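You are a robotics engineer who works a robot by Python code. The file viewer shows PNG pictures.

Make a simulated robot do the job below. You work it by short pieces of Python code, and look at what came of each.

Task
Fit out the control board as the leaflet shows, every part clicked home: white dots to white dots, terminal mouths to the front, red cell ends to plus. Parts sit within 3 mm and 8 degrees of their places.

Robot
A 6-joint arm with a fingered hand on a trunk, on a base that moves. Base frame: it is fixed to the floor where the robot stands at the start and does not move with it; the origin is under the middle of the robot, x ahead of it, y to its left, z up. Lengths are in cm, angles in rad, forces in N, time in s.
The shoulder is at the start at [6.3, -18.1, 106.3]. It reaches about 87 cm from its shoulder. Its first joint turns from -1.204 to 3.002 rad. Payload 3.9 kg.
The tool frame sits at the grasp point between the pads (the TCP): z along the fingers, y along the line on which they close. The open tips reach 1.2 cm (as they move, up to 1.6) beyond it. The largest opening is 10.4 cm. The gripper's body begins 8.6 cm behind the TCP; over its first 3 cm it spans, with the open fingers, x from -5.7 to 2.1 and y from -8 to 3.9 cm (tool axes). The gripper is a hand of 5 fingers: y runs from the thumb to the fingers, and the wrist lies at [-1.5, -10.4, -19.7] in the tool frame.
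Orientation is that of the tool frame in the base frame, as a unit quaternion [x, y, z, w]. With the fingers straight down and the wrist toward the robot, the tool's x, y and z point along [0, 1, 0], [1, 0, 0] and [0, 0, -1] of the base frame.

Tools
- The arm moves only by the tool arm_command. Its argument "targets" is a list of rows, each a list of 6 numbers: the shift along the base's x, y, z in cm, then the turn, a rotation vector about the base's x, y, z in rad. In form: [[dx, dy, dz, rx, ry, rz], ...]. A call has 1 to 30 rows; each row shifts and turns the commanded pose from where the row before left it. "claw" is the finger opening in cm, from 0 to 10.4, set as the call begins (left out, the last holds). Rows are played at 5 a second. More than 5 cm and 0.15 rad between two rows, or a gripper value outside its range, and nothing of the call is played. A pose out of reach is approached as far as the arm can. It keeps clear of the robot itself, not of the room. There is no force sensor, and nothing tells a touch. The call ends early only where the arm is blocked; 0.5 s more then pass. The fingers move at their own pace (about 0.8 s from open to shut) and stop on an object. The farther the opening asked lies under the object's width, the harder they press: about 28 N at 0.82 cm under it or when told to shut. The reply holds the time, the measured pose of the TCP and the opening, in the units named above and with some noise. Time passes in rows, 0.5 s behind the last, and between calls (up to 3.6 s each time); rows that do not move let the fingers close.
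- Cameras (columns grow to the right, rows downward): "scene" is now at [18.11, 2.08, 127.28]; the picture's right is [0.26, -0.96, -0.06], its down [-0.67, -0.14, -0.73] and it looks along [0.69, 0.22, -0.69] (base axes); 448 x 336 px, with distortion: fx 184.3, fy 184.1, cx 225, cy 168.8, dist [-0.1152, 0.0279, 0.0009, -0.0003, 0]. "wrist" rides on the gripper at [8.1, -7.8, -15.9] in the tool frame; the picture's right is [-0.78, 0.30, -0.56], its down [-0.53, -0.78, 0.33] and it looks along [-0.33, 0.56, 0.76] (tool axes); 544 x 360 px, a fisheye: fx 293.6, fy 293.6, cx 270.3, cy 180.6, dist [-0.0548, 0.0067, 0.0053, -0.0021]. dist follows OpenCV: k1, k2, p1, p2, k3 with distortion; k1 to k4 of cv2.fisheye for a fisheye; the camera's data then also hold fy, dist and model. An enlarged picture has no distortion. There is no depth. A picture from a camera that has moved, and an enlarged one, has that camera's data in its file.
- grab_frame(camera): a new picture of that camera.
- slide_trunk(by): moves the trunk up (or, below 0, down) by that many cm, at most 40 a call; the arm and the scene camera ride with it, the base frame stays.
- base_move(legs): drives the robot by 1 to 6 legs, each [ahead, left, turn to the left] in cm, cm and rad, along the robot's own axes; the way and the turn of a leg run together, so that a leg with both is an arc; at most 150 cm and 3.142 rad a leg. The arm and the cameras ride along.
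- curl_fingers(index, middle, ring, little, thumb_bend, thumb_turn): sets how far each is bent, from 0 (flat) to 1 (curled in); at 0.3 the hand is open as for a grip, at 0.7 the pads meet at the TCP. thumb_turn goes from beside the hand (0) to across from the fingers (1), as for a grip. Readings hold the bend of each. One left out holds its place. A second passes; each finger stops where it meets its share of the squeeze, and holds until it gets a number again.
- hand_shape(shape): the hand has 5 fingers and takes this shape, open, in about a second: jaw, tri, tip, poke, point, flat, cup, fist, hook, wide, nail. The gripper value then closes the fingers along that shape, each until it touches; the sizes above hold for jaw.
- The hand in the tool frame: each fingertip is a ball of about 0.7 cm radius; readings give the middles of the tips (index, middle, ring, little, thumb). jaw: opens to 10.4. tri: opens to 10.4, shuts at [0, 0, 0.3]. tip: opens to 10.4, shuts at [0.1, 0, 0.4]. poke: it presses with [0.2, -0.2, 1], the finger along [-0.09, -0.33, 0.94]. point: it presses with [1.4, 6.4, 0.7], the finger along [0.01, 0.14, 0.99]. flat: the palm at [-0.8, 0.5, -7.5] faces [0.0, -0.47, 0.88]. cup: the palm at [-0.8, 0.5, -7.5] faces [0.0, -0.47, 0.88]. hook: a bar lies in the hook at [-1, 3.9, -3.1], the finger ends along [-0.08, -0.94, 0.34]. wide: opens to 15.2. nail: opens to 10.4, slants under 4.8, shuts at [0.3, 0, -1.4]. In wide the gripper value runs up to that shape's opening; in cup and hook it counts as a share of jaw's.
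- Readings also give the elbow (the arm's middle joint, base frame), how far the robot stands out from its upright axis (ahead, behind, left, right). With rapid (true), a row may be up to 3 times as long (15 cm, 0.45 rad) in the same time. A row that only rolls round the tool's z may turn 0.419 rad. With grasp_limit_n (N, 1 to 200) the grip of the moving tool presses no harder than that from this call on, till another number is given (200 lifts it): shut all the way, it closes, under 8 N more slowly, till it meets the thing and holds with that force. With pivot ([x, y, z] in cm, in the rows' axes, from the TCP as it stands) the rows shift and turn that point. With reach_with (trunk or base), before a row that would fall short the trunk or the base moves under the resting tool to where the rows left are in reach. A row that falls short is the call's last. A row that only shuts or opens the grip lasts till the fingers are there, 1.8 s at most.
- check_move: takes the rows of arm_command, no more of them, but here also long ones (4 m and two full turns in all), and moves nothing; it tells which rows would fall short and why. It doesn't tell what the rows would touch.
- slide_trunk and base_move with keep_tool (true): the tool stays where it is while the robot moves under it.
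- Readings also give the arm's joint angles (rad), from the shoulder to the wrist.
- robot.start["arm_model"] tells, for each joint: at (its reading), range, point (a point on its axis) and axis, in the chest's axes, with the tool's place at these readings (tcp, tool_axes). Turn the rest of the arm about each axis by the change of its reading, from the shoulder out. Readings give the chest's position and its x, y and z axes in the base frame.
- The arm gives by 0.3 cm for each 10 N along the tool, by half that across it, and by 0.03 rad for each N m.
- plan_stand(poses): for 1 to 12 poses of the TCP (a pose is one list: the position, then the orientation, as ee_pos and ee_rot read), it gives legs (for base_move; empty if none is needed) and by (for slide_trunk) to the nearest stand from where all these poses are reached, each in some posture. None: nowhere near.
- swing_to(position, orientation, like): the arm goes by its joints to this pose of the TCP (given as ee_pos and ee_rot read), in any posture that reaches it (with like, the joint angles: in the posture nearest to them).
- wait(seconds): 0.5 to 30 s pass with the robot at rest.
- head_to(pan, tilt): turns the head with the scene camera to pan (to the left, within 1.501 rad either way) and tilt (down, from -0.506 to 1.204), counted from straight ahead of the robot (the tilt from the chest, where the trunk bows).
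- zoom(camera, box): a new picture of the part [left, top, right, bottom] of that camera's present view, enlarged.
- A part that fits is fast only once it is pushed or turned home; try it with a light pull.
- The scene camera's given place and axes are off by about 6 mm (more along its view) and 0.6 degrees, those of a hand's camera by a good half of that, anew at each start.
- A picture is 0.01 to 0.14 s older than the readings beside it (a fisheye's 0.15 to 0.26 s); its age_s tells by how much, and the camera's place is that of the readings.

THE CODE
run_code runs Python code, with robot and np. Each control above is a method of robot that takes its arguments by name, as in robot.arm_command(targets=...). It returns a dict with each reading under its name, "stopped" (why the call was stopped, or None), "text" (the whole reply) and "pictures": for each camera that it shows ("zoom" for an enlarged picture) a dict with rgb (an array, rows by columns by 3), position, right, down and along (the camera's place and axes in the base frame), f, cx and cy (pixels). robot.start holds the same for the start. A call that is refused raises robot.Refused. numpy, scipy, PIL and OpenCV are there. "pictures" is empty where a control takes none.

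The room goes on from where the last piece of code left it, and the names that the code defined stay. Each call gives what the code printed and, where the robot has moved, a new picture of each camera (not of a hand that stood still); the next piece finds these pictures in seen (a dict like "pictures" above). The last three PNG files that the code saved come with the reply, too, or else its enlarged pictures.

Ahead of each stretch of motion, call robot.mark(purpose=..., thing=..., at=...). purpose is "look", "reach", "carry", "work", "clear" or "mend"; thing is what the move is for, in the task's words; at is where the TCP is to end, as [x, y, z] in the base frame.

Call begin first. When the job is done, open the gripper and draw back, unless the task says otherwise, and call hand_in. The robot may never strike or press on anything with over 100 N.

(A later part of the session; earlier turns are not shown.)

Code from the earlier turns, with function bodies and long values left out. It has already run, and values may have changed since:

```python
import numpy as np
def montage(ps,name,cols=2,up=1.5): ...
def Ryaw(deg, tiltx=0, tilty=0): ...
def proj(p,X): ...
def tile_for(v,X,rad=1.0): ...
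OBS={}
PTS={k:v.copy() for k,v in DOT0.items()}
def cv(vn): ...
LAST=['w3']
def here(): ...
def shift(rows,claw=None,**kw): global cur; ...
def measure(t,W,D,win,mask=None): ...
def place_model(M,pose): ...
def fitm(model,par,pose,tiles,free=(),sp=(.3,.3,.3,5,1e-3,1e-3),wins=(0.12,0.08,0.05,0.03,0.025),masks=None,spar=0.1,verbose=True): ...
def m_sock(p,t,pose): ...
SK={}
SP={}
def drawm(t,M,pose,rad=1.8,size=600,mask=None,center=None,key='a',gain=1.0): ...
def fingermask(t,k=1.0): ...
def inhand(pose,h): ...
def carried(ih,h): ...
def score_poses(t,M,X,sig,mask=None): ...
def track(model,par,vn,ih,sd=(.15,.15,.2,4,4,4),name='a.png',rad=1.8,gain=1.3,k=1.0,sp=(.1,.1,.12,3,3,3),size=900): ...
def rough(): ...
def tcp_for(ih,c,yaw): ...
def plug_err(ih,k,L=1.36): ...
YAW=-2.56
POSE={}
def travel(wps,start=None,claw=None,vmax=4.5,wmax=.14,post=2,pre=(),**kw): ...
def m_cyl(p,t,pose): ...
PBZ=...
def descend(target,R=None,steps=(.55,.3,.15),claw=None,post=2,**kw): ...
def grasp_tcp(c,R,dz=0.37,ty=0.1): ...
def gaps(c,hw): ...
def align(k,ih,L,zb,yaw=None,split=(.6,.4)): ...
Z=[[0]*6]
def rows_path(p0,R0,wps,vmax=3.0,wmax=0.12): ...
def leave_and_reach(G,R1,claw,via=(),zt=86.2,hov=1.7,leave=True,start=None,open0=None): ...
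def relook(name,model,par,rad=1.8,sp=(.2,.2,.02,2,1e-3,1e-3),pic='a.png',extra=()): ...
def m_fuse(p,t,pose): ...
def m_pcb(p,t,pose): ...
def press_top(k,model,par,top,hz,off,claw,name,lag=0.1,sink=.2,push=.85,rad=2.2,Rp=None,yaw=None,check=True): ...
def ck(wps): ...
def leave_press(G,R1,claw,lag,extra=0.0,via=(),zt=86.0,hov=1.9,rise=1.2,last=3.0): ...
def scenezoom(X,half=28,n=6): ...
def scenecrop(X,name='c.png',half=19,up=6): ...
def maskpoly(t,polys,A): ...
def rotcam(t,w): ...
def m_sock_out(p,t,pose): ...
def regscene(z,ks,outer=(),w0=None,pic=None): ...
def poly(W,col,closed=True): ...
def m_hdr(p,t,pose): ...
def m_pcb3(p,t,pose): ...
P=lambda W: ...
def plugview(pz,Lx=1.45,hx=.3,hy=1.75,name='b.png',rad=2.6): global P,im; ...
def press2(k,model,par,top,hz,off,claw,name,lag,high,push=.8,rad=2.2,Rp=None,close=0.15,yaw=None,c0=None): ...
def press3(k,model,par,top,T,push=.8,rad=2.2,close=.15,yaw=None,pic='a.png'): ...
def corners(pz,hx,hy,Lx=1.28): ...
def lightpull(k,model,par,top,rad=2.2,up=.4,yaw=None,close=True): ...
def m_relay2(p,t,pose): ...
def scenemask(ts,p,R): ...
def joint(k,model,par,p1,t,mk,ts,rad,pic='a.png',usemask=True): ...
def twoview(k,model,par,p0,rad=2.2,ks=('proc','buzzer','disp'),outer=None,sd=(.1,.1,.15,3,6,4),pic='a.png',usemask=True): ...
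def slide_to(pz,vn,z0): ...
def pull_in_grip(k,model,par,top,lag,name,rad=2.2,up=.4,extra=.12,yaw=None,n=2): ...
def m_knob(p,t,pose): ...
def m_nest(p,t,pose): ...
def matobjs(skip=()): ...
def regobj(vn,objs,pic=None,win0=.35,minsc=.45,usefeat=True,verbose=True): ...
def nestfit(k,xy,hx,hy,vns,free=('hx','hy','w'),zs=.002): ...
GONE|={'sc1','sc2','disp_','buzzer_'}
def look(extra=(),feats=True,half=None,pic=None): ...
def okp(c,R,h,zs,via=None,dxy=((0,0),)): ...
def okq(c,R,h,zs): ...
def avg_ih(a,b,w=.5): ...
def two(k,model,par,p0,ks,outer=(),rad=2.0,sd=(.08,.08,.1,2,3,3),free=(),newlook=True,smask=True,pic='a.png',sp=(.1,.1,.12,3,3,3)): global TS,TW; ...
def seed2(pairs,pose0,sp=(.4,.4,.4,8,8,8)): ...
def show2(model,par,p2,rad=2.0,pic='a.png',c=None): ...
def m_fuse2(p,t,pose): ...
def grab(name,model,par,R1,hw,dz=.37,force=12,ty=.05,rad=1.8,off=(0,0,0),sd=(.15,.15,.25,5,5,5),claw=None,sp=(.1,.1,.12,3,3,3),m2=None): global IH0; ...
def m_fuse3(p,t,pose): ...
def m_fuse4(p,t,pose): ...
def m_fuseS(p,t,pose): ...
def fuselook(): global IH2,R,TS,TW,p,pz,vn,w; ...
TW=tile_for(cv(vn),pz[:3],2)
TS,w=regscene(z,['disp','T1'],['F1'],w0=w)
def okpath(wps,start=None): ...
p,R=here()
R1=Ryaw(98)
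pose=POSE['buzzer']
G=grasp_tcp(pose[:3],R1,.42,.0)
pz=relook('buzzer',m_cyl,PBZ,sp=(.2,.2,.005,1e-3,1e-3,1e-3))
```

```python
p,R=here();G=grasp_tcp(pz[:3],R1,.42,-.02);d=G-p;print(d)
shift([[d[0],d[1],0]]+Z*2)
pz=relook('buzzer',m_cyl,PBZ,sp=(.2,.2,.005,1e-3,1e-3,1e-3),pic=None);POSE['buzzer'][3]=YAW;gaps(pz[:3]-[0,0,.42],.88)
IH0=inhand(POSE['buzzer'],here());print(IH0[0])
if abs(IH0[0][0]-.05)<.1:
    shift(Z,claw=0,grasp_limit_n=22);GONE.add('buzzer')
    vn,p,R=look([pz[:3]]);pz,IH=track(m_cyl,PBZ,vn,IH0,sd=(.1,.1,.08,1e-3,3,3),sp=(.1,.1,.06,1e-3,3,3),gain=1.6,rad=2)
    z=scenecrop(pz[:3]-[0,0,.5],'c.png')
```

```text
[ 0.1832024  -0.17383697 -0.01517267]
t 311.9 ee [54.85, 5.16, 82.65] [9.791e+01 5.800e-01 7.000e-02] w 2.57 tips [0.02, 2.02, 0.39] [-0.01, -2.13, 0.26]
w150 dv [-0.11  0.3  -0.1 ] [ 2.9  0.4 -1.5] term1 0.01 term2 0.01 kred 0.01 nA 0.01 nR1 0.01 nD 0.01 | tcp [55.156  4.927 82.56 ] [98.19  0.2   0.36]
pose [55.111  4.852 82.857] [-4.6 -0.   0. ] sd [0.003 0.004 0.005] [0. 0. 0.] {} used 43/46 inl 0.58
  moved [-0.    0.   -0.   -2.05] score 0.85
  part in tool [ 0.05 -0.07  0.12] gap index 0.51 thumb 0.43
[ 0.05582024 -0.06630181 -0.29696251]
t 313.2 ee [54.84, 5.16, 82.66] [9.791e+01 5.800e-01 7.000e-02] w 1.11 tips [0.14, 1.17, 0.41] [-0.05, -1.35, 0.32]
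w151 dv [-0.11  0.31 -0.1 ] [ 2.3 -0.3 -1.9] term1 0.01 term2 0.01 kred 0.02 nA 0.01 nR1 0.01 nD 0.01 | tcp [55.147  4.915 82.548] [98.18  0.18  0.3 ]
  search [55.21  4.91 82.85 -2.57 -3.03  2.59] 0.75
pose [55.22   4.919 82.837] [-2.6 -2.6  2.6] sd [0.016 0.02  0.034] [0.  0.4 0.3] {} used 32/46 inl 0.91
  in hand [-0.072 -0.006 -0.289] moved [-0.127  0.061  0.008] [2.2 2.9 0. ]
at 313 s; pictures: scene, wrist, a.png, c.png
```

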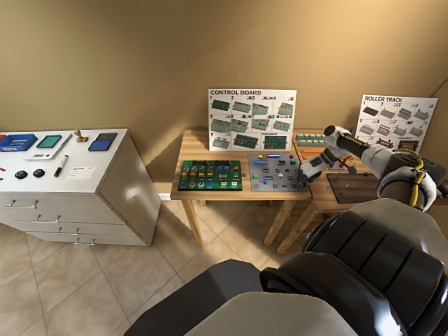

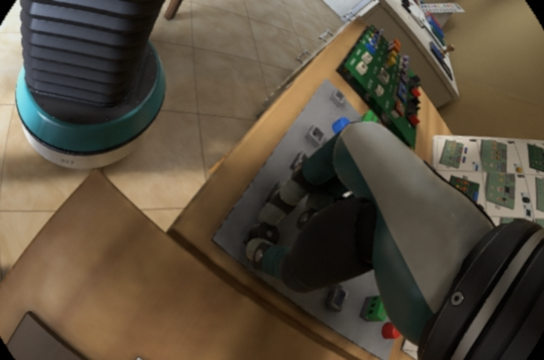

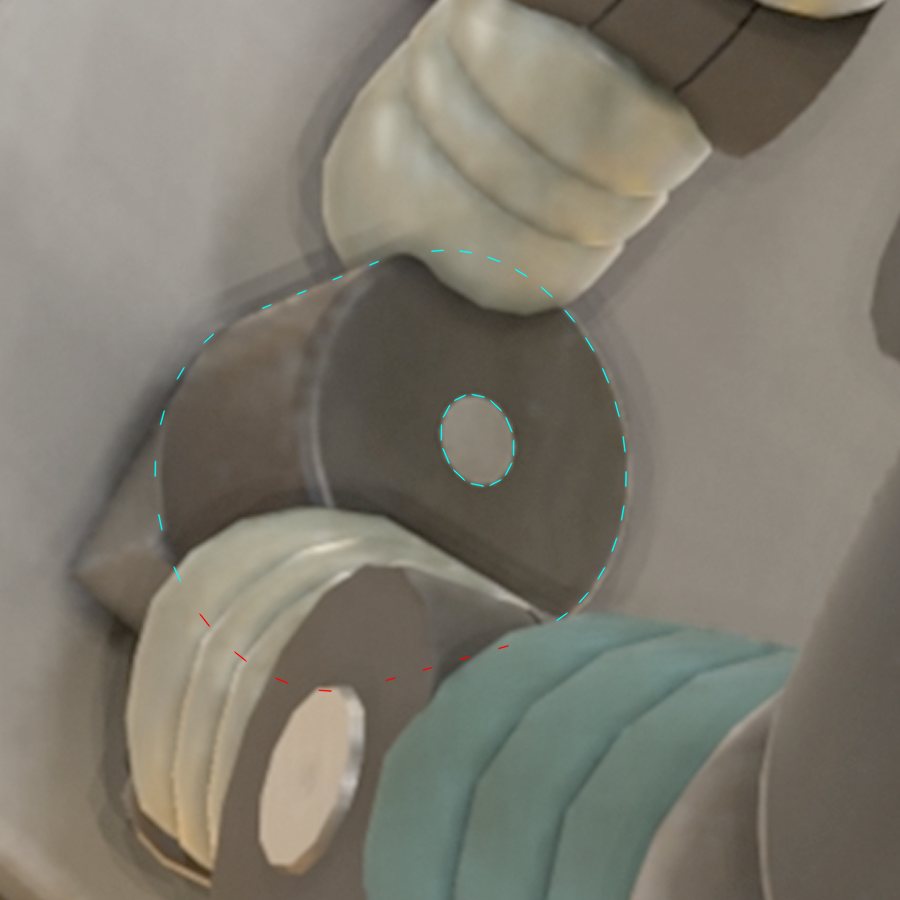

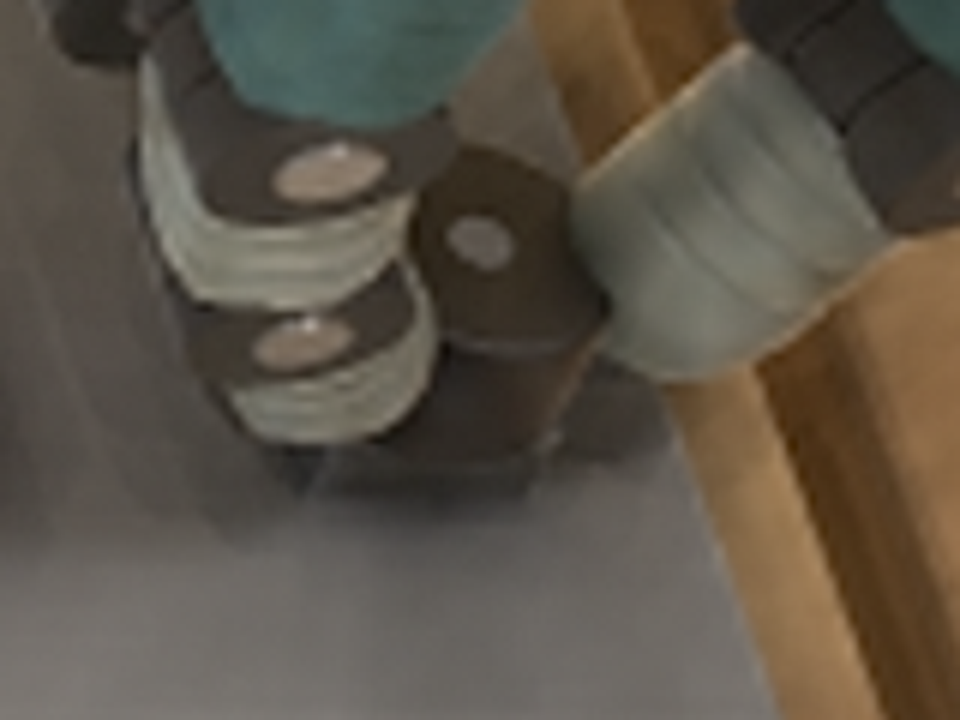

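```python
L=1.82;IHm=(IH[0],IH0[1]);tp,tR=tcp_for(IHm,SK['buzzer'][:3]+[0,0,L+.7],YAW)
robot.mark(purpose='carry',thing='buzzer',at=tp.tolist())
p,R=here()
travel([(p+[0,0,.5],R,.5),(p+[0,0,1.5],R),(p+[.3,1.5,3.2],R),(tp+[-.6,-3,1.2],tR),(tp+[0,0,.8],tR,2.5),(tp,tR)],claw=0,grasp_limit_n=12);SKIP=set()
vn,p,R=look([carried(IH,(tp,tR))[:3],SK['buzzer'][:3]])
pz,IH2=track(m_cyl,PBZ,vn,IH,sd=(.1,.1,.08,1e-3,4,4),sp=(.1,.1,.06,1e-3,3,3),gain=1.6,rad=2.4);e,_=plug_err(IH2,'buzzer',L)
z=scenecrop(pz[:3]-[0,0,.8],'c.png')
```

```text
t 316.9 ee [60.79, 34.43, 85.23] [ 9.791e+01  5.700e-01 -4.000e-02] w 1.19 tips [0.08, 1.27, 0.4] [-0.05, -1.35, 0.32]
  q [ 0.33  0.7   0.    1.49  1.29 -1.56 -1.12]
w152 n 13 rms 0.003 max 0.007 dv [-0.05  0.06 -0.14] [-0.9 -1.6  0.2]
  map tcp [60.9   34.264 85.163] [98.08  0.27  0.17]
  search [60.98 34.34 85.3  -2.67 -1.64  1.54] 0.818
pose [61.021 34.384 85.222] [-2.7 -1.3  2. ] sd [0.014 0.018 0.03 ] [0.  0.5 0.4] {} used 36/46 inl 0.89
  in hand [-0.136  0.103 -0.059] moved [-0.065  0.108  0.23 ] [-1.3 -0.9  0. ]
  plug bottom to socket top [ 0.049 -0.098 -0.712] yaw err 0.1 tilt [-1.3  2. ]
at 317 s; pictures: scene, wrist, a.png, c.png
```

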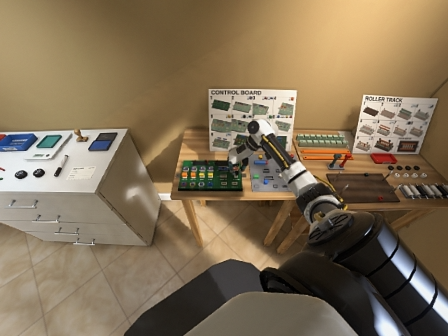

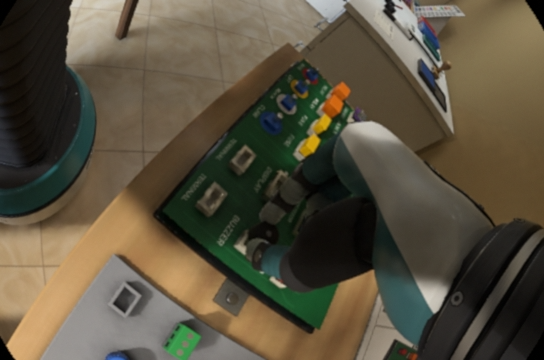

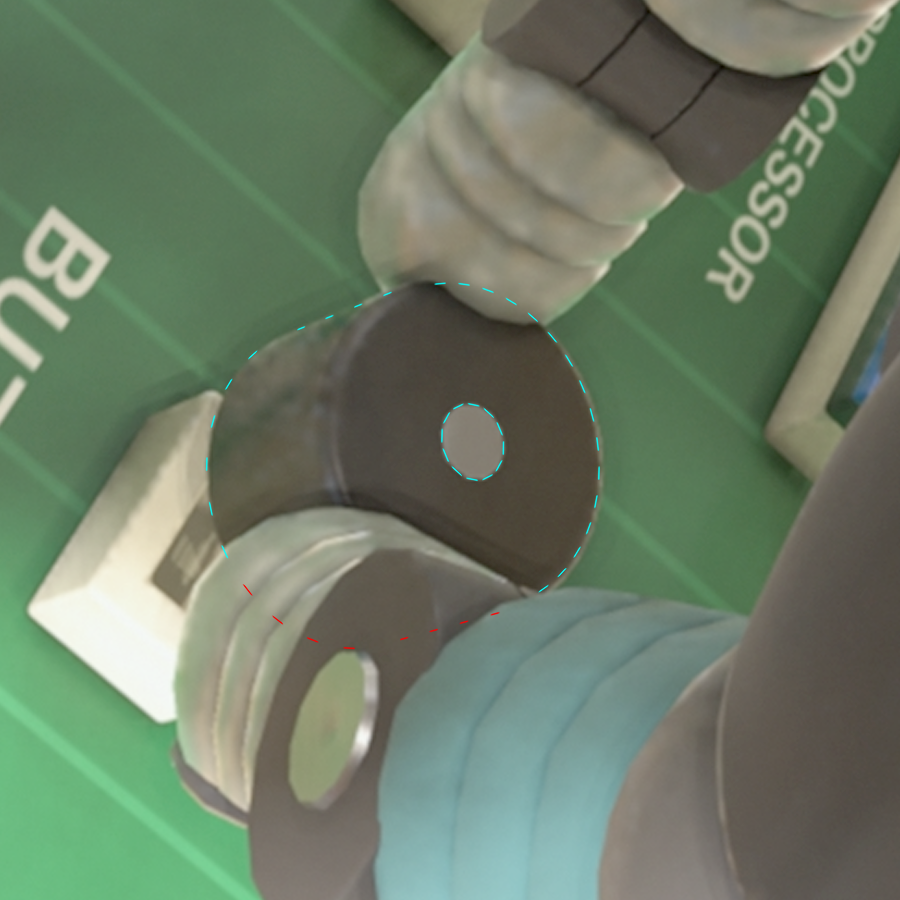

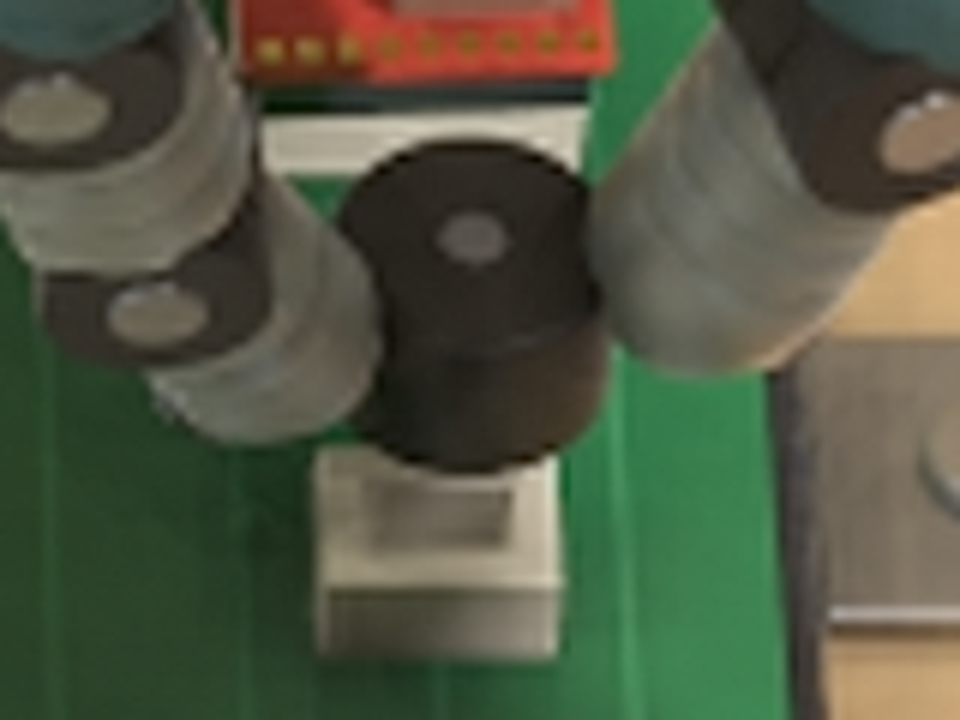

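```python
def two(k,model,par,p0,ks,outer=(),rad=2.0,free=(),smask=True,pic='a.png',sp=(.15,.15,.2,3,3,3),zc=None,w0=None,half=22,dmax=.35):
    global TS,TW,w
    vn=LAST[0];t=tile_for(cv(vn),p0[:3],rad);mk=fingermask(t)
    z=scenezoom(p0[:3]-[0,0,1.2] if zc is None else zc,half,6);ts,w=regscene(z,list(ks),list(outer),w0=w0);TS=ts;TW=t
    sm=scenemask(ts,*here()) if smask else None
    d=p0[:3]-t['position'];d/=np.linalg.norm(d);ds=np.arange(-dmax,dmax+.001,.02);X=np.array([p0+np.r_[d*s,0,0,0] for s in ds])
    s2=score_poses(ts,model(par,ts,p0),X,.8,sm)-.2*ds**2;p1=X[s2.argmax()];print('  depth shift %.2f'%ds[s2.argmax()])
    p2,par2=fitm(model,par,p1,[t,ts],free,sp=sp,wins=(.07,.05,.04),masks=[mk,sm])
    montage([drawm(t,model(par2,t,p2),p2,rad,700,mask=mk,gain=1.5,center=p2[:3]-[0,0,.7],key='w'),drawm(ts,model(par2,ts,p2),p2,rad,700,gain=1.5,mask=sm,center=p2[:3]-[0,0,1],key='s')],pic,2,1);return p2
p2=two('buzzer',m_cyl,PBZ,pz,('buzzer','T1','T2'),sp=(.15,.15,.2,1e-3,3,3),zc=pz[:3]+[-2,1.5,-2]);IH2=inhand(p2,here());print(IH2[0]);e,_=plug_err(IH2,'buzzer',L)
```

```text
scene reg [  4.53  -6.35 -13.07] n 155 inl 0.73
  depth shift -0.35
pose [60.857 34.173 85.591] [-2.7 -3.9  2.7] sd [0.006 0.007 0.013] [0.  0.4 0.3] {} used 66/92 inl 0.76
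[ 0.05752042 -0.08282413 -0.42720554]
  plug bottom to socket top [ 0.237  0.196 -1.085] yaw err 0.1 tilt [-3.9  2.7]
at 317 s; pictures: a.png
```

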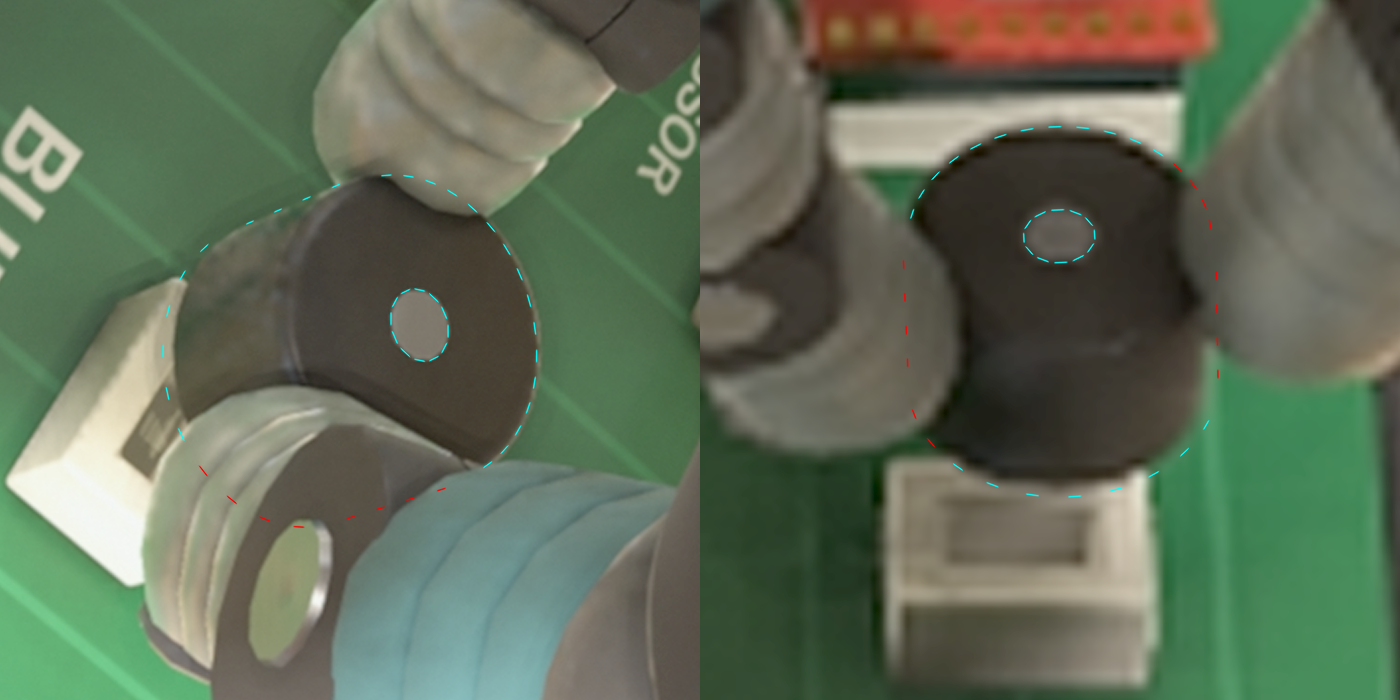

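```python
p3,_=fitm(m_cyl,PBZ,np.r_[p2[:4],-1,-.5],[TW,TS],(),sp=(.1,.1,.1,1e-3,4,4),wins=(.06,.05,.04),masks=[fingermask(TW),scenemask(TS,*here())]);show2(m_cyl,PBZ,p3)
IH2=inhand(p3,here());print(IH2[0]);e,_=plug_err(IH2,'buzzer',L)
```

```text
pose [60.857 34.172 85.591] [-2.7 -3.8  2.7] sd [0.006 0.007 0.012] [0.  0.4 0.3] {} used 65/92 inl 0.77
[ 0.05762425 -0.08347911 -0.42808065]
  plug bottom to socket top [ 0.236  0.194 -1.085] yaw err 0.1 tilt [-3.8  2.7]
at 317 s; pictures: a.png
```

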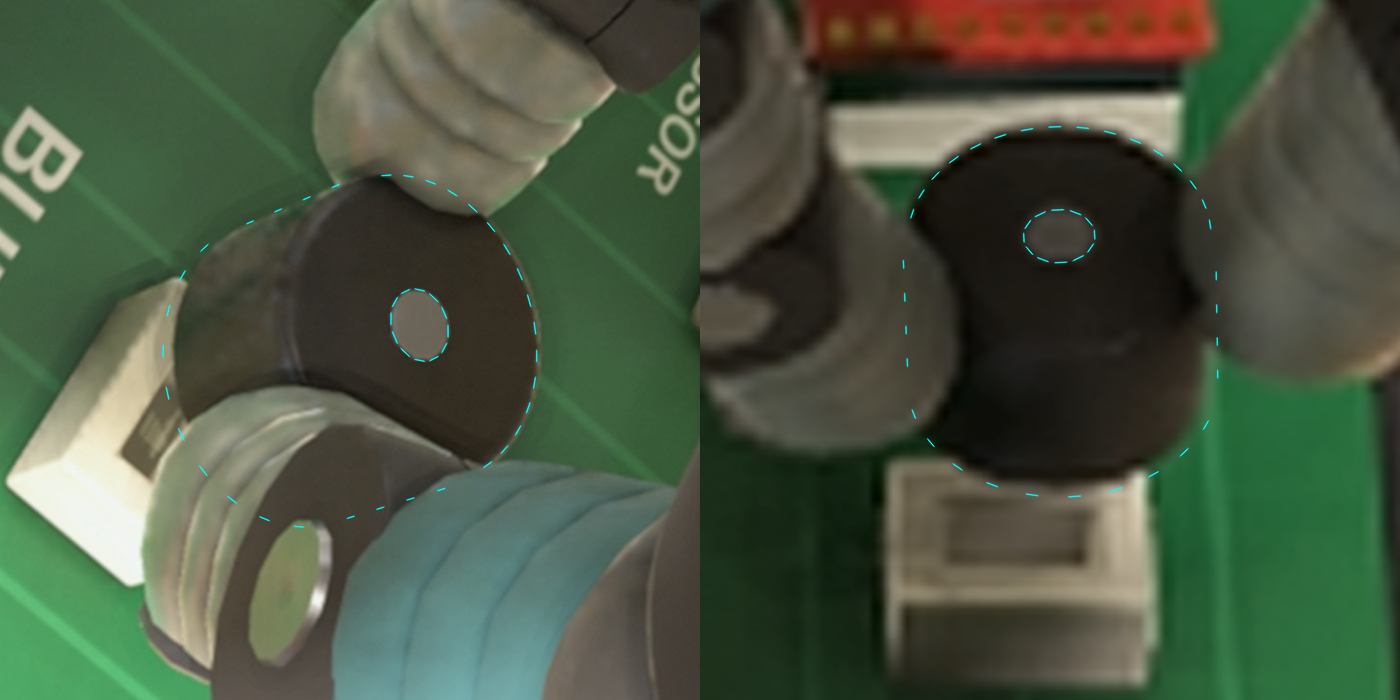

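```python
q=np.r_[p2[:4],-1,-.3];show2(m_cyl,PBZ,q,1.5)
for t in(TW,TS):
    W,D=place_model(m_cyl(PBZ,t,q),q);m=measure(t,W,D,.07,None);r=((m[0]-proj(t,W))*m[1]).sum(1)/t['f']*np.linalg.norm(q[:3]-t['position'])
    print((r*100).round(0).astype(int));print(m[2].round(1))
```

```text
[ -1  -2  -3  -3  -3  -4  -4  -4  -4  -4  -3  -5 -10  -1  -3  -1   1  -1
  -1  -2  -2   0  -2   1  -1  -2  -2  -2   1   2   6   0  -6  -1   0   0
   0   0   0   0   0  -1   0  -1   0   0]
[1.  1.  1.  1.  1.  1.  1.  1.  1.  1.  1.  1.  0.  1.  1.  1.  1.  0.8
 1.  1.  1.  0.8 0.  0.6 0.  1.  1.  0.8 1.  1.  1.  1.  1.  0.  1.  1.
 1.  1.  1.  1.  1.  1.  1.  1.  1.  1. ]
[-21 -21  -3  -1  -2  -2  -2  -3  -3  -3  -2  -2  -2   0   0   0   2  -3
  -1  -3  -4  -4  -3  -3  -2  -2 -21   8  -6  -3 -21   6   6   4   1   0
  -1  -1  -1  -2  -2  -2  -1  -1   0   1]
[0.  0.  1.  1.  1.  1.  1.  1.  1.  1.  1.  1.  1.  1.  1.  1.  0.5 1.
 1.  1.  1.  1.  1.  1.  1.  1.  0.  0.7 0.8 0.8 0.  1.  1.  1.  1.  1.
 1.  1.  1.  1.  1.  1.  1.  1.  1.  1. ]
at 317 s; pictures: a.png
```

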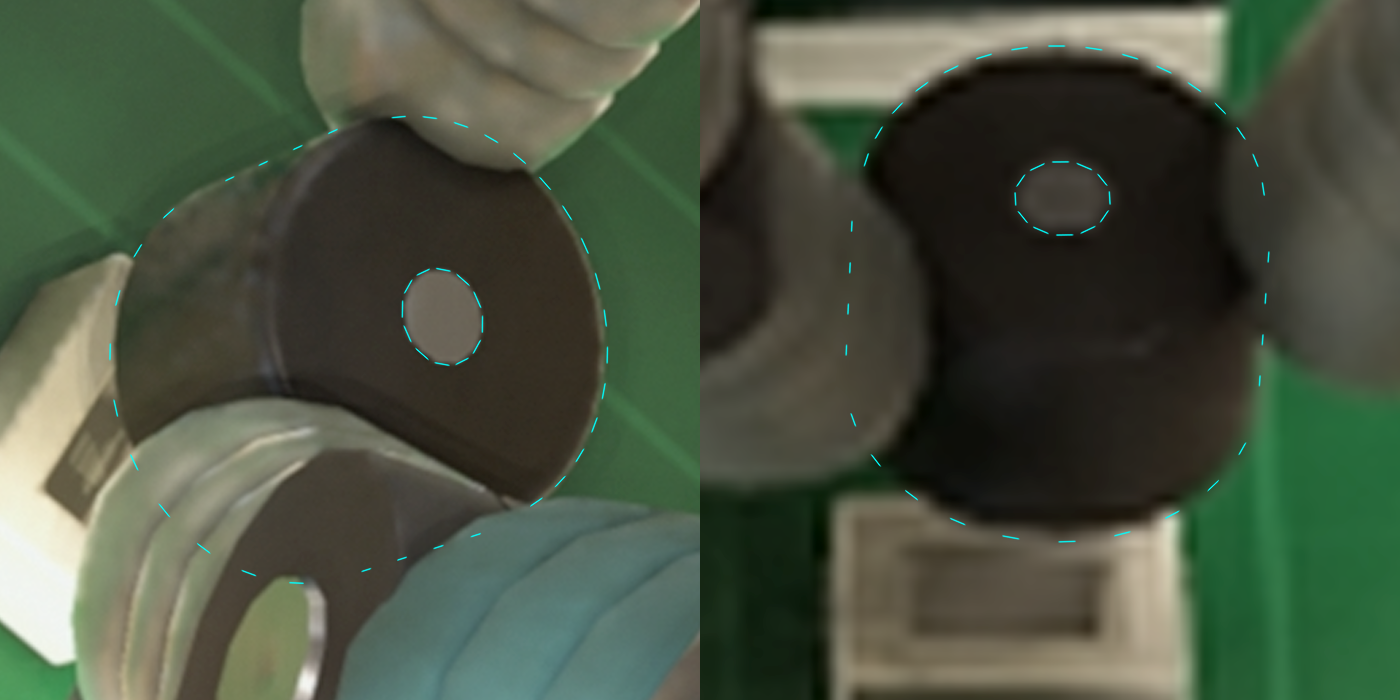

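```python
p3,PB2=fitm(m_cyl,dict(PBZ,r=.83,rb=.865),q,[TW,TS],('r','rb'),sp=(.1,.1,.1,1e-3,3,3),wins=(.05,.04),masks=[fingermask(TW),scenemask(TS,*here())],spar=.03)
IH=inhand(np.r_[p3[:3],YAW,p3[4:]*.6],here());print(IH[0]);e,_=plug_err(IH,'buzzer',L)
robot.mark(purpose='carry',thing='buzzer',at=tcp_for(IH,SK['buzzer'][:3]+[0,0,L+.2],YAW)[0].tolist())
shift(align('buzzer',IH,L,.27)+Z*2)
vn,p,R=look([carried(IH,rough())[:3],SK['buzzer'][:3]])
pz,IH2=track(m_cyl,PB2,vn,IH,sd=(.05,.05,.03,1e-3,2,2),sp=(.1,.1,.03,1e-3,2,2),name=None,rad=2.2)
p3=two('buzzer',m_cyl,PB2,pz,('T1','T2'),('buzzer',),sp=(.15,.15,.2,1e-3,2,2),zc=pz[:3]+[-2,1.5,-2],w0=w,dmax=.2);IH2=inhand(p3,here());print(IH2[0]);e,_=plug_err(IH2,'buzzer',L)
```

```text
pose [60.858 34.172 85.596] [-2.7 -2.   2.2] sd [0.006 0.007 0.012] [0.  0.4 0.5] {'r': 0.837, 'rb': 0.842} used 69/92 inl 0.91
[ 0.05664516 -0.08308019 -0.43265866]
  plug bottom to socket top [ 0.191  0.11  -1.085] yaw err -0.0 tilt [-1.2  1.3]
t 318.2 ee [60.77, 34.43, 84.43] [97.57 -0.74  0.97] w 1.13 tips [0.08, 1.27, 0.4] [-0.05, -1.35, 0.32]
w153 n 13 rms 0.002 max 0.007 dv [ 0.02  0.35 -0.05] [-1.8 -2.4  0.3]
  map tcp [61.099 34.273 84.287] [97.64 -1.19  1.21]
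  search [61.05 34.2  84.73 -3.02 -1.14 -0.96] 0.827
pose [61.047 34.195 84.735] [-3.  -1.1 -0.6] sd [0.011 0.014 0.022] [0.  0.4 0.3] {} used 37/46 inl 0.95
  in hand [ 0.051 -0.062 -0.45 ] moved [-0.005  0.021 -0.017] [ 0.9 -0.4 -0. ]
scene reg [  3.75  -6.24 -11.92] n 120 inl 0.88
  depth shift 0.18
pose [61.103 34.266 84.623] [-3.  -0.7 -0.3] sd [0.007 0.007 0.011] [0.  0.4 0.3] {} used 69/92 inl 0.90
[-0.01035173 -0.00147537 -0.33570527]
  plug bottom to socket top [-0.104  0.002 -0.111] yaw err 0.5 tilt [-0.7 -0.3]
at 318 s; pictures: scene, wrist, a.png
```

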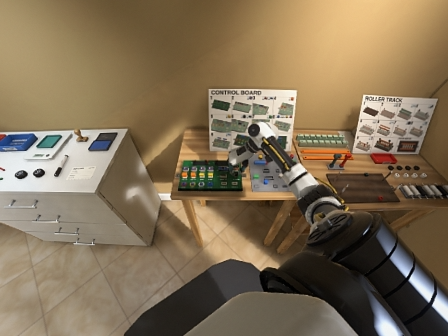

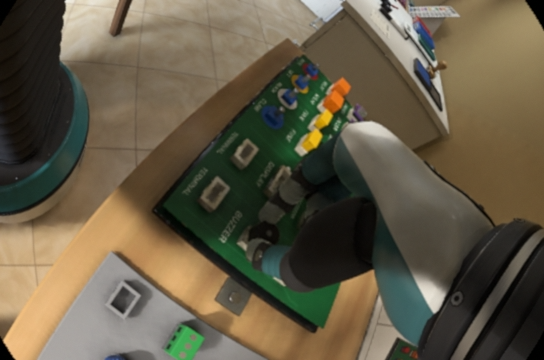

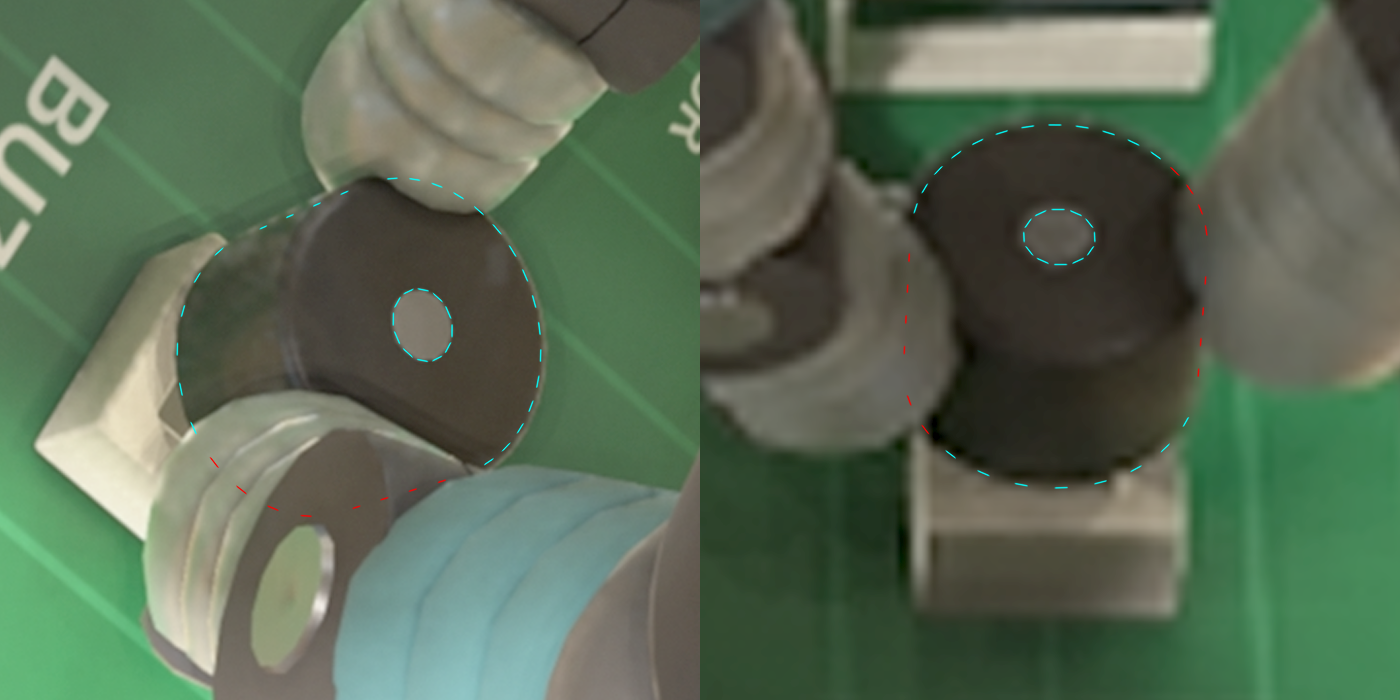

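```python
IH=avg_ih(IH,IH2,.7);e,_=plug_err(IH,'buzzer',L);p,R=here()
robot.mark(purpose='work',thing='buzzer',at=(p+e-[0,0,.6]).tolist())
shift([[e[0]*.9,e[1],0,0,0,.008],[0,0,e[2]-.1],[0,0,-.25]]+Z*2);zc=p[2]+e[2]-.35
def buzlook():
    global vn,p,R,pz,IH2,p3
    vn,p,R=look([carried(IH,rough())[:3],SK['buzzer'][:3]]);print('lag',p[2]-zc)
    pz,IH2=track(m_cyl,PB2,vn,IH,sd=(.08,.08,.03,1e-3,3,3),sp=(.1,.1,.03,1e-3,2,2),name=None,rad=2.2)
    p3=two('buzzer',m_cyl,PB2,pz,('T1','T2'),(),sp=(.15,.15,.2,1e-3,3,3),zc=pz[:3]+[-2,1.5,-2],w0=w,dmax=.25);IH2=inhand(p3,here());print(IH2[0]);e,_=plug_err(IH2,'buzzer',L)
buzlook()
```

```text
plug bottom to socket top [-0.085  0.024 -0.139] yaw err 0.5 tilt [-0.6 -0.3]
t 319.5 ee [60.64, 34.55, 84.15] [97.92 -0.72  1.2 ] w 1.32 tips [0.19, 1.19, 0.37] [0.16, -1.35, 0.29]
w154 n 13 rms 0.003 max 0.008 dv [-0.04  0.19 -0.06] [-2.2 -2.3 -0.1]
  map tcp [60.952 34.272 84.028] [98.14 -1.18  1.34]
lag 0.22997522320933683
  search [61.02 34.36 84.44 -2.52  0.67 -5.89] 0.696
pose [61.004 34.36  84.453] [-2.5  0.8 -6.2] sd [0.013 0.017 0.026] [0.  0.5 0.4] {} used 29/46 inl 0.79
  in hand [-0.074  0.089 -0.421] moved [-0.083  0.115 -0.056] [-0.4 -6.  -0.1]
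scene reg [  5.38  -6.66 -13.95] n 103 inl 0.90
  depth shift -0.19
pose [60.947 34.287 84.57 ] [-2.5 -0.1 -6.3] sd [0.006 0.007 0.011] [0.  0.4 0.3] {} used 66/92 inl 0.82
[-0.00983216  0.02668018 -0.54164943]
  plug bottom to socket top [-0.139 -0.038 -0.069] yaw err -0.0 tilt [-0.1 -6.3]
at 320 s; pictures: scene, wrist, a.png
```

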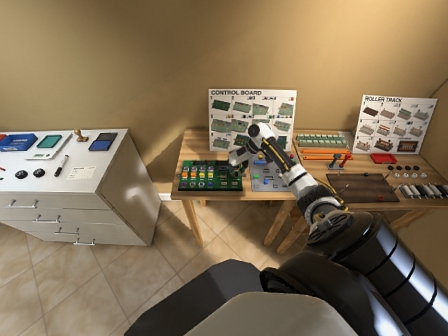

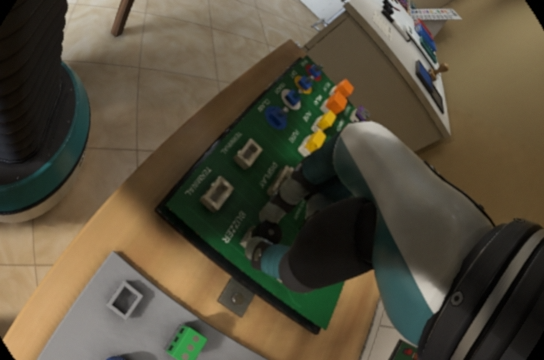

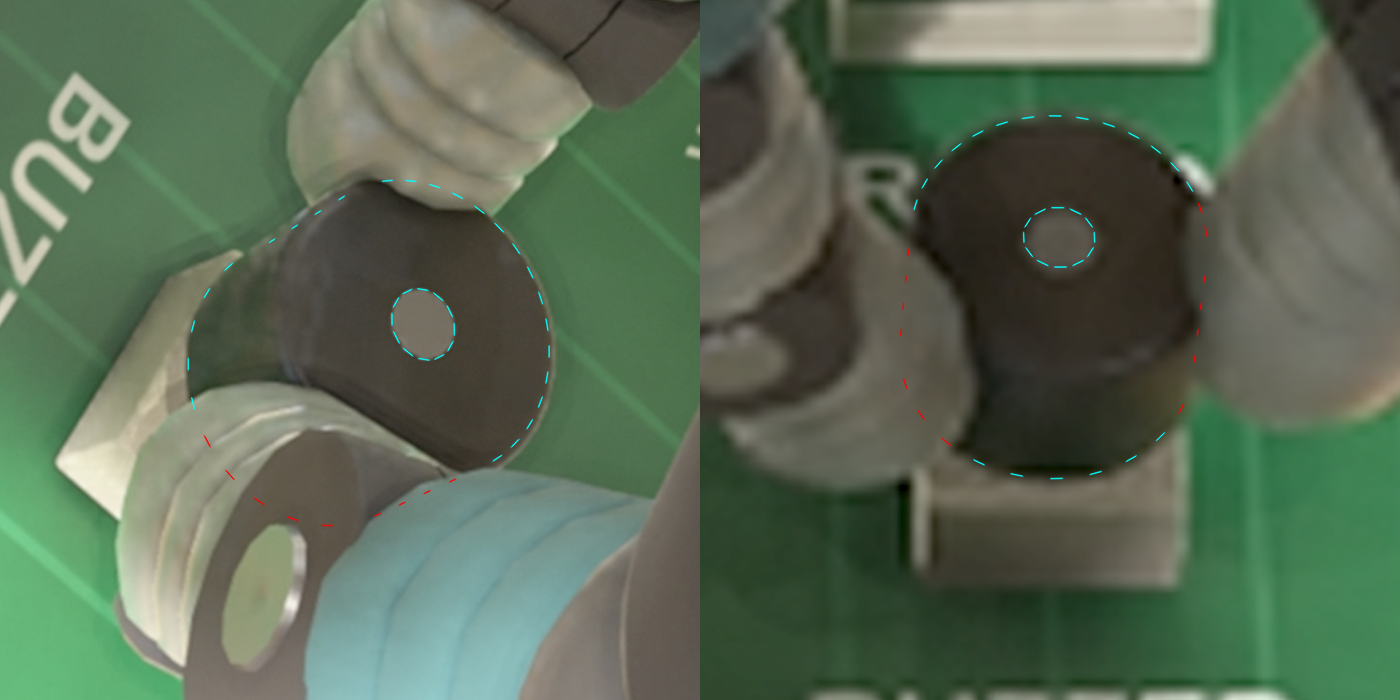

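```python
p,R=here();robot.mark(purpose='mend',thing='buzzer',at=(p+[0,0,.3]).tolist())
shift([[0,0,.25],[0,0,.27]]+Z*2);zc+=.52;L=1.87;IH=IH2
buzlook()
```

```text
t 320.5 ee [60.79, 34.54, 84.35] [97.8  -0.72  1.2 ] w 1.21 tips [0.11, 1.19, 0.39] [0.08, -1.4, 0.27]
w155 n 13 rms 0.002 max 0.007 dv [0.07 0.21 0.06] [-0.  -1.  -0.8]
  map tcp [60.986 34.277 84.138] [98.13 -1.06  1.27]
lag -0.17948560042883344
  search [60.97 34.23 84.66 -2.52 -1.15 -5.15] 0.769
pose [60.957 34.223 84.687] [-2.5 -1.3 -4.9] sd [0.012 0.015 0.024] [0.  0.4 0.3] {} used 32/46 inl 0.84
  in hand [ 0.025 -0.039 -0.55 ] moved [ 0.035 -0.066 -0.008] [0.9 1.4 0.1]
scene reg [  4.45  -6.61 -12.97] n 103 inl 0.83
  depth shift -0.01
pose [60.95  34.213 84.707] [-2.5 -1.6 -4.9] sd [0.007 0.007 0.011] [0.  0.5 0.3] {} used 66/92 inl 0.82
[ 0.03288122 -0.04709199 -0.57018761]
  plug bottom to socket top [-0.101  0.084 -0.152] yaw err -0.0 tilt [-1.6 -4.9]
at 321 s; pictures: scene, wrist, a.png
```

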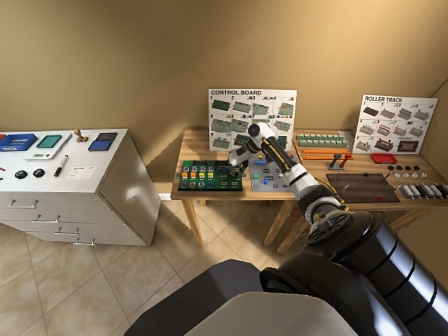

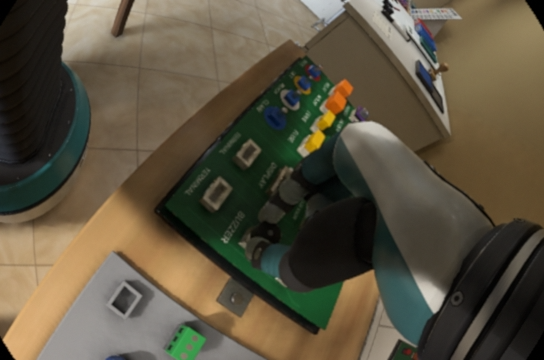

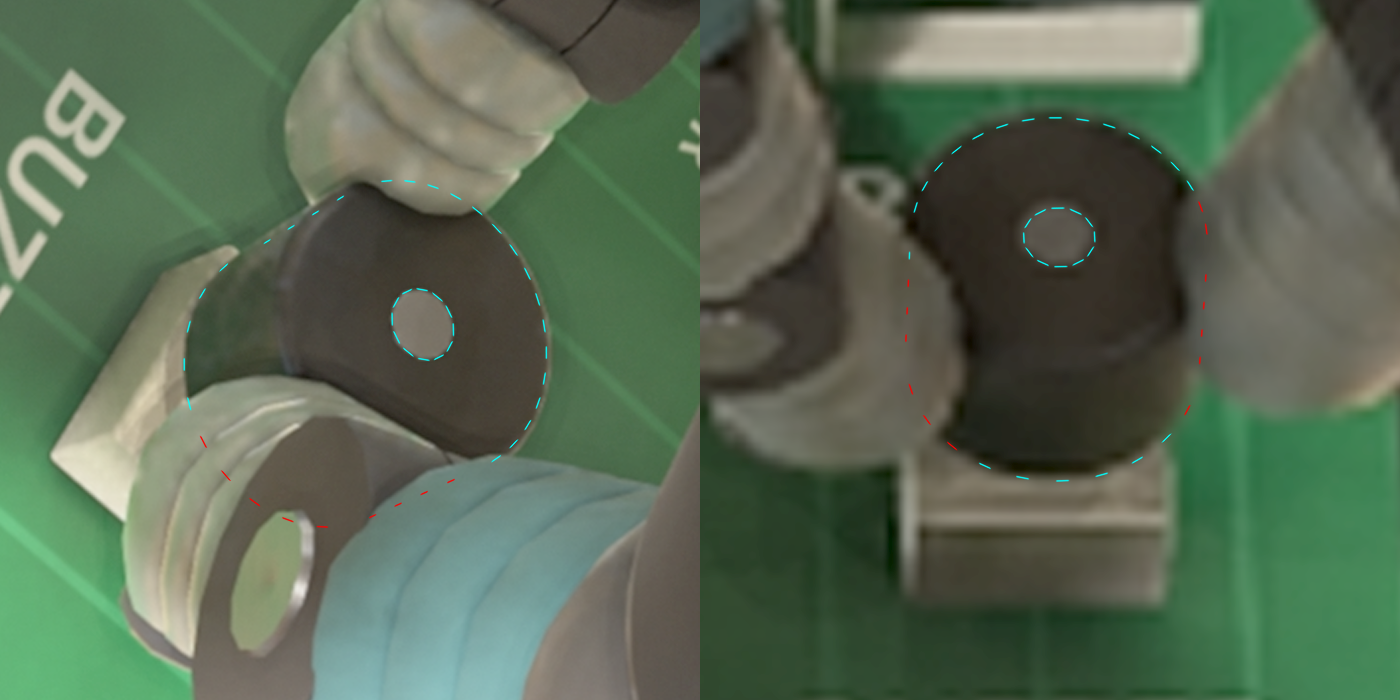

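```python
IH=inhand(np.r_[p3[:3],-2.5,-1.0,-4.9],here())
robot.mark(purpose='mend',thing='buzzer',at=tcp_for(IH,SK['buzzer'][:3]+[0,0,L+.2],YAW)[0].tolist())
shift(align('buzzer',IH,L,.27,split=(1,))+Z*2,claw=0,grasp_limit_n=22);zc=here()[0][2]
buzlook()
```

```text
t 321.2 ee [60.82, 34.58, 84.4] [97.5   4.28  2.13] w 1.2 tips [0.11, 1.19, 0.39] [0.08, -1.4, 0.27]
w156 n 13 rms 0.004 max 0.008 dv [ 0.01  0.27 -0.04] [-2.6 -0.2 -4. ]
  map tcp [61.054 34.243 84.14 ] [97.92  3.78  2.24]
lag 0.00106574679938376
  search [61.09 34.17 84.72 -2.56 -1.64 -1.13] 0.81
pose [61.084 34.16  84.736] [-2.6 -1.3 -0.7] sd [0.01  0.015 0.024] [0.  0.4 0.3] {} used 34/46 inl 0.85
  in hand [ 0.018 -0.058 -0.6  ] moved [-0.015 -0.011 -0.03 ] [ 1.4 -0.5  0.1]
scene reg [  4.04  -6.86 -11.97] n 103 inl 0.79
  depth shift 0.23
pose [61.153 34.269 84.559] [-2.6 -0.5 -0.7] sd [0.005 0.006 0.01 ] [0.  0.4 0.4] {} used 68/92 inl 0.82
[-0.07715237  0.03224044 -0.42368917]
  plug bottom to socket top [-0.17  -0.009  0.003] yaw err -0.0 tilt [-0.5 -0.7]
at 321 s; pictures: scene, wrist, a.png
```

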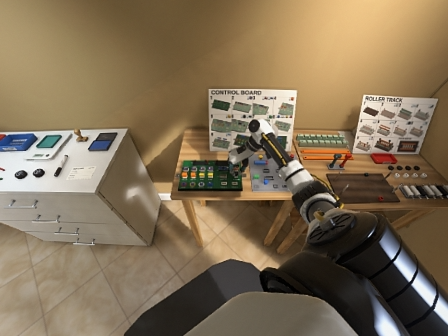

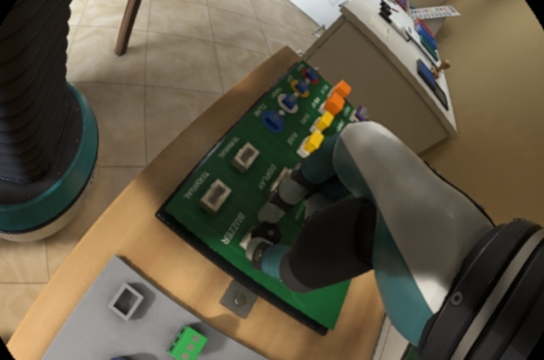

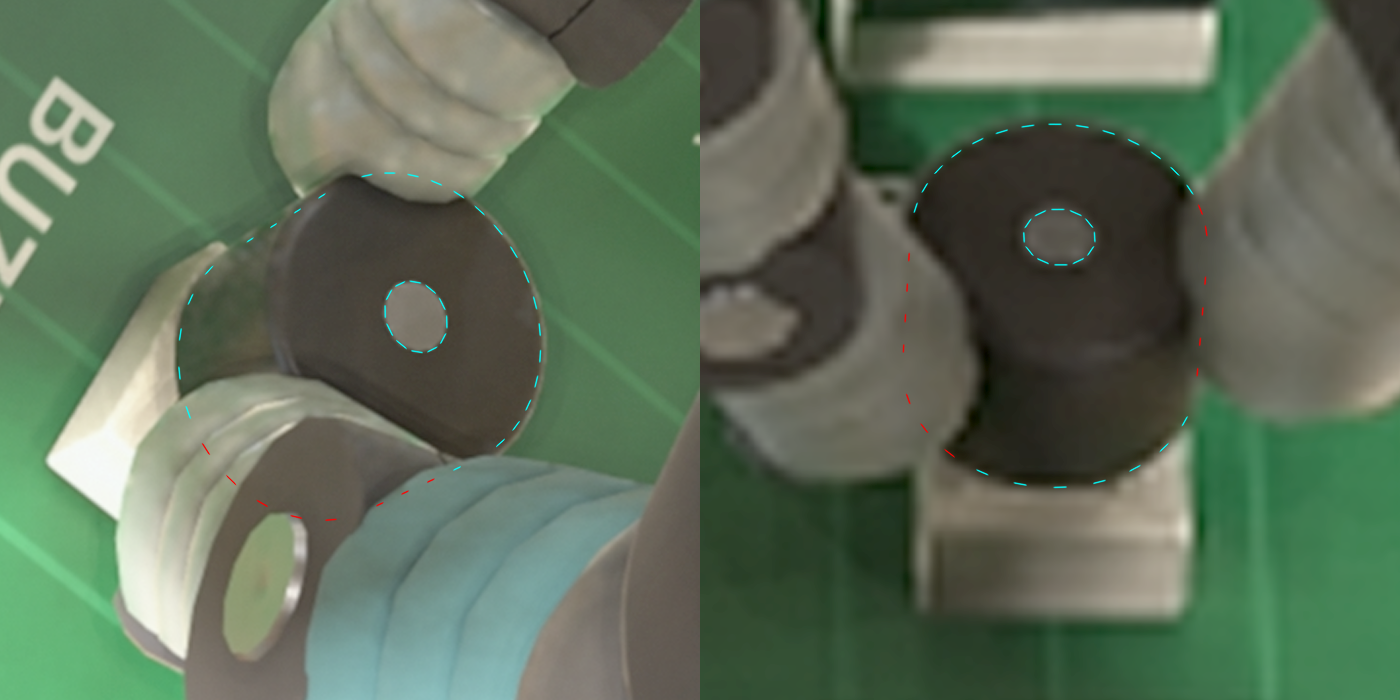

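```python
ims=[]
for v in('w153','w155','w156'):
    t=tile_for(cv(v),SK['buzzer'][:3],1.5);ims.append(drawm(t,m_sock(SP['buzzer'],t,SK['buzzer']),SK['buzzer'],1.3,466,gain=1.2))
    print(v,[(k,(o['X']-PTS[k])[:2].round(2).tolist()) for (vv,k),o in OBS.items() if vv==v])
for k in('buzzer','T1','T2'): ims.append(drawm(TS,m_sock(SP[k],TS,SK[k]),SK[k],1.5,466,gain=1.2))
montage(ims,'a.png',3,1)
```

```text
w153 [('tD1', [0.0, 0.0]), ('tD2', [0.01, 0.01]), ('tR1', [-0.0, 0.0]), ('tR2', [-0.0, -0.0]), ('tF1', [0.0, 0.0]), ('tF2', [0.0, 0.0]), ('tDi', [-0.0, -0.0]), ('tBu', [-0.0, 0.0]), ('tLi', [-0.0, -0.0]), ('tRe', [-0.0, -0.0]), ('tCl', [0.0, -0.01]), ('tT1', [0.0, -0.0]), ('tT2', [0.0, 0.0])]
w155 [('tD1', [0.01, 0.01]), ('tD2', [-0.0, -0.0]), ('tR1', [0.0, 0.0]), ('tR2', [0.0, 0.0]), ('tF1', [-0.0, 0.0]), ('tF2', [-0.0, 0.0]), ('tDi', [0.0, -0.0]), ('tBu', [-0.0, 0.0]), ('tLi', [-0.0, -0.0]), ('tRe', [-0.0, -0.0]), ('tCl', [-0.0, -0.01]), ('tT1', [-0.0, -0.0]), ('tT2', [-0.0, 0.0])]
w156 [('tD1', [0.0, -0.01]), ('tD2', [-0.0, -0.01]), ('tR1', [-0.0, 0.01]), ('tR2', [-0.0, 0.01]), ('tF1', [0.0, -0.0]), ('tF2', [-0.0, -0.01]), ('tDi', [-0.0, -0.01]), ('tBu', [0.0, -0.0]), ('tLi', [0.0, 0.01]), ('tRe', [0.0, 0.01]), ('tCl', [0.0, -0.01]), ('tT1', [-0.0, -0.0]), ('tT2', [0.0, 0.01])]
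at 321 s; pictures: a.png
```

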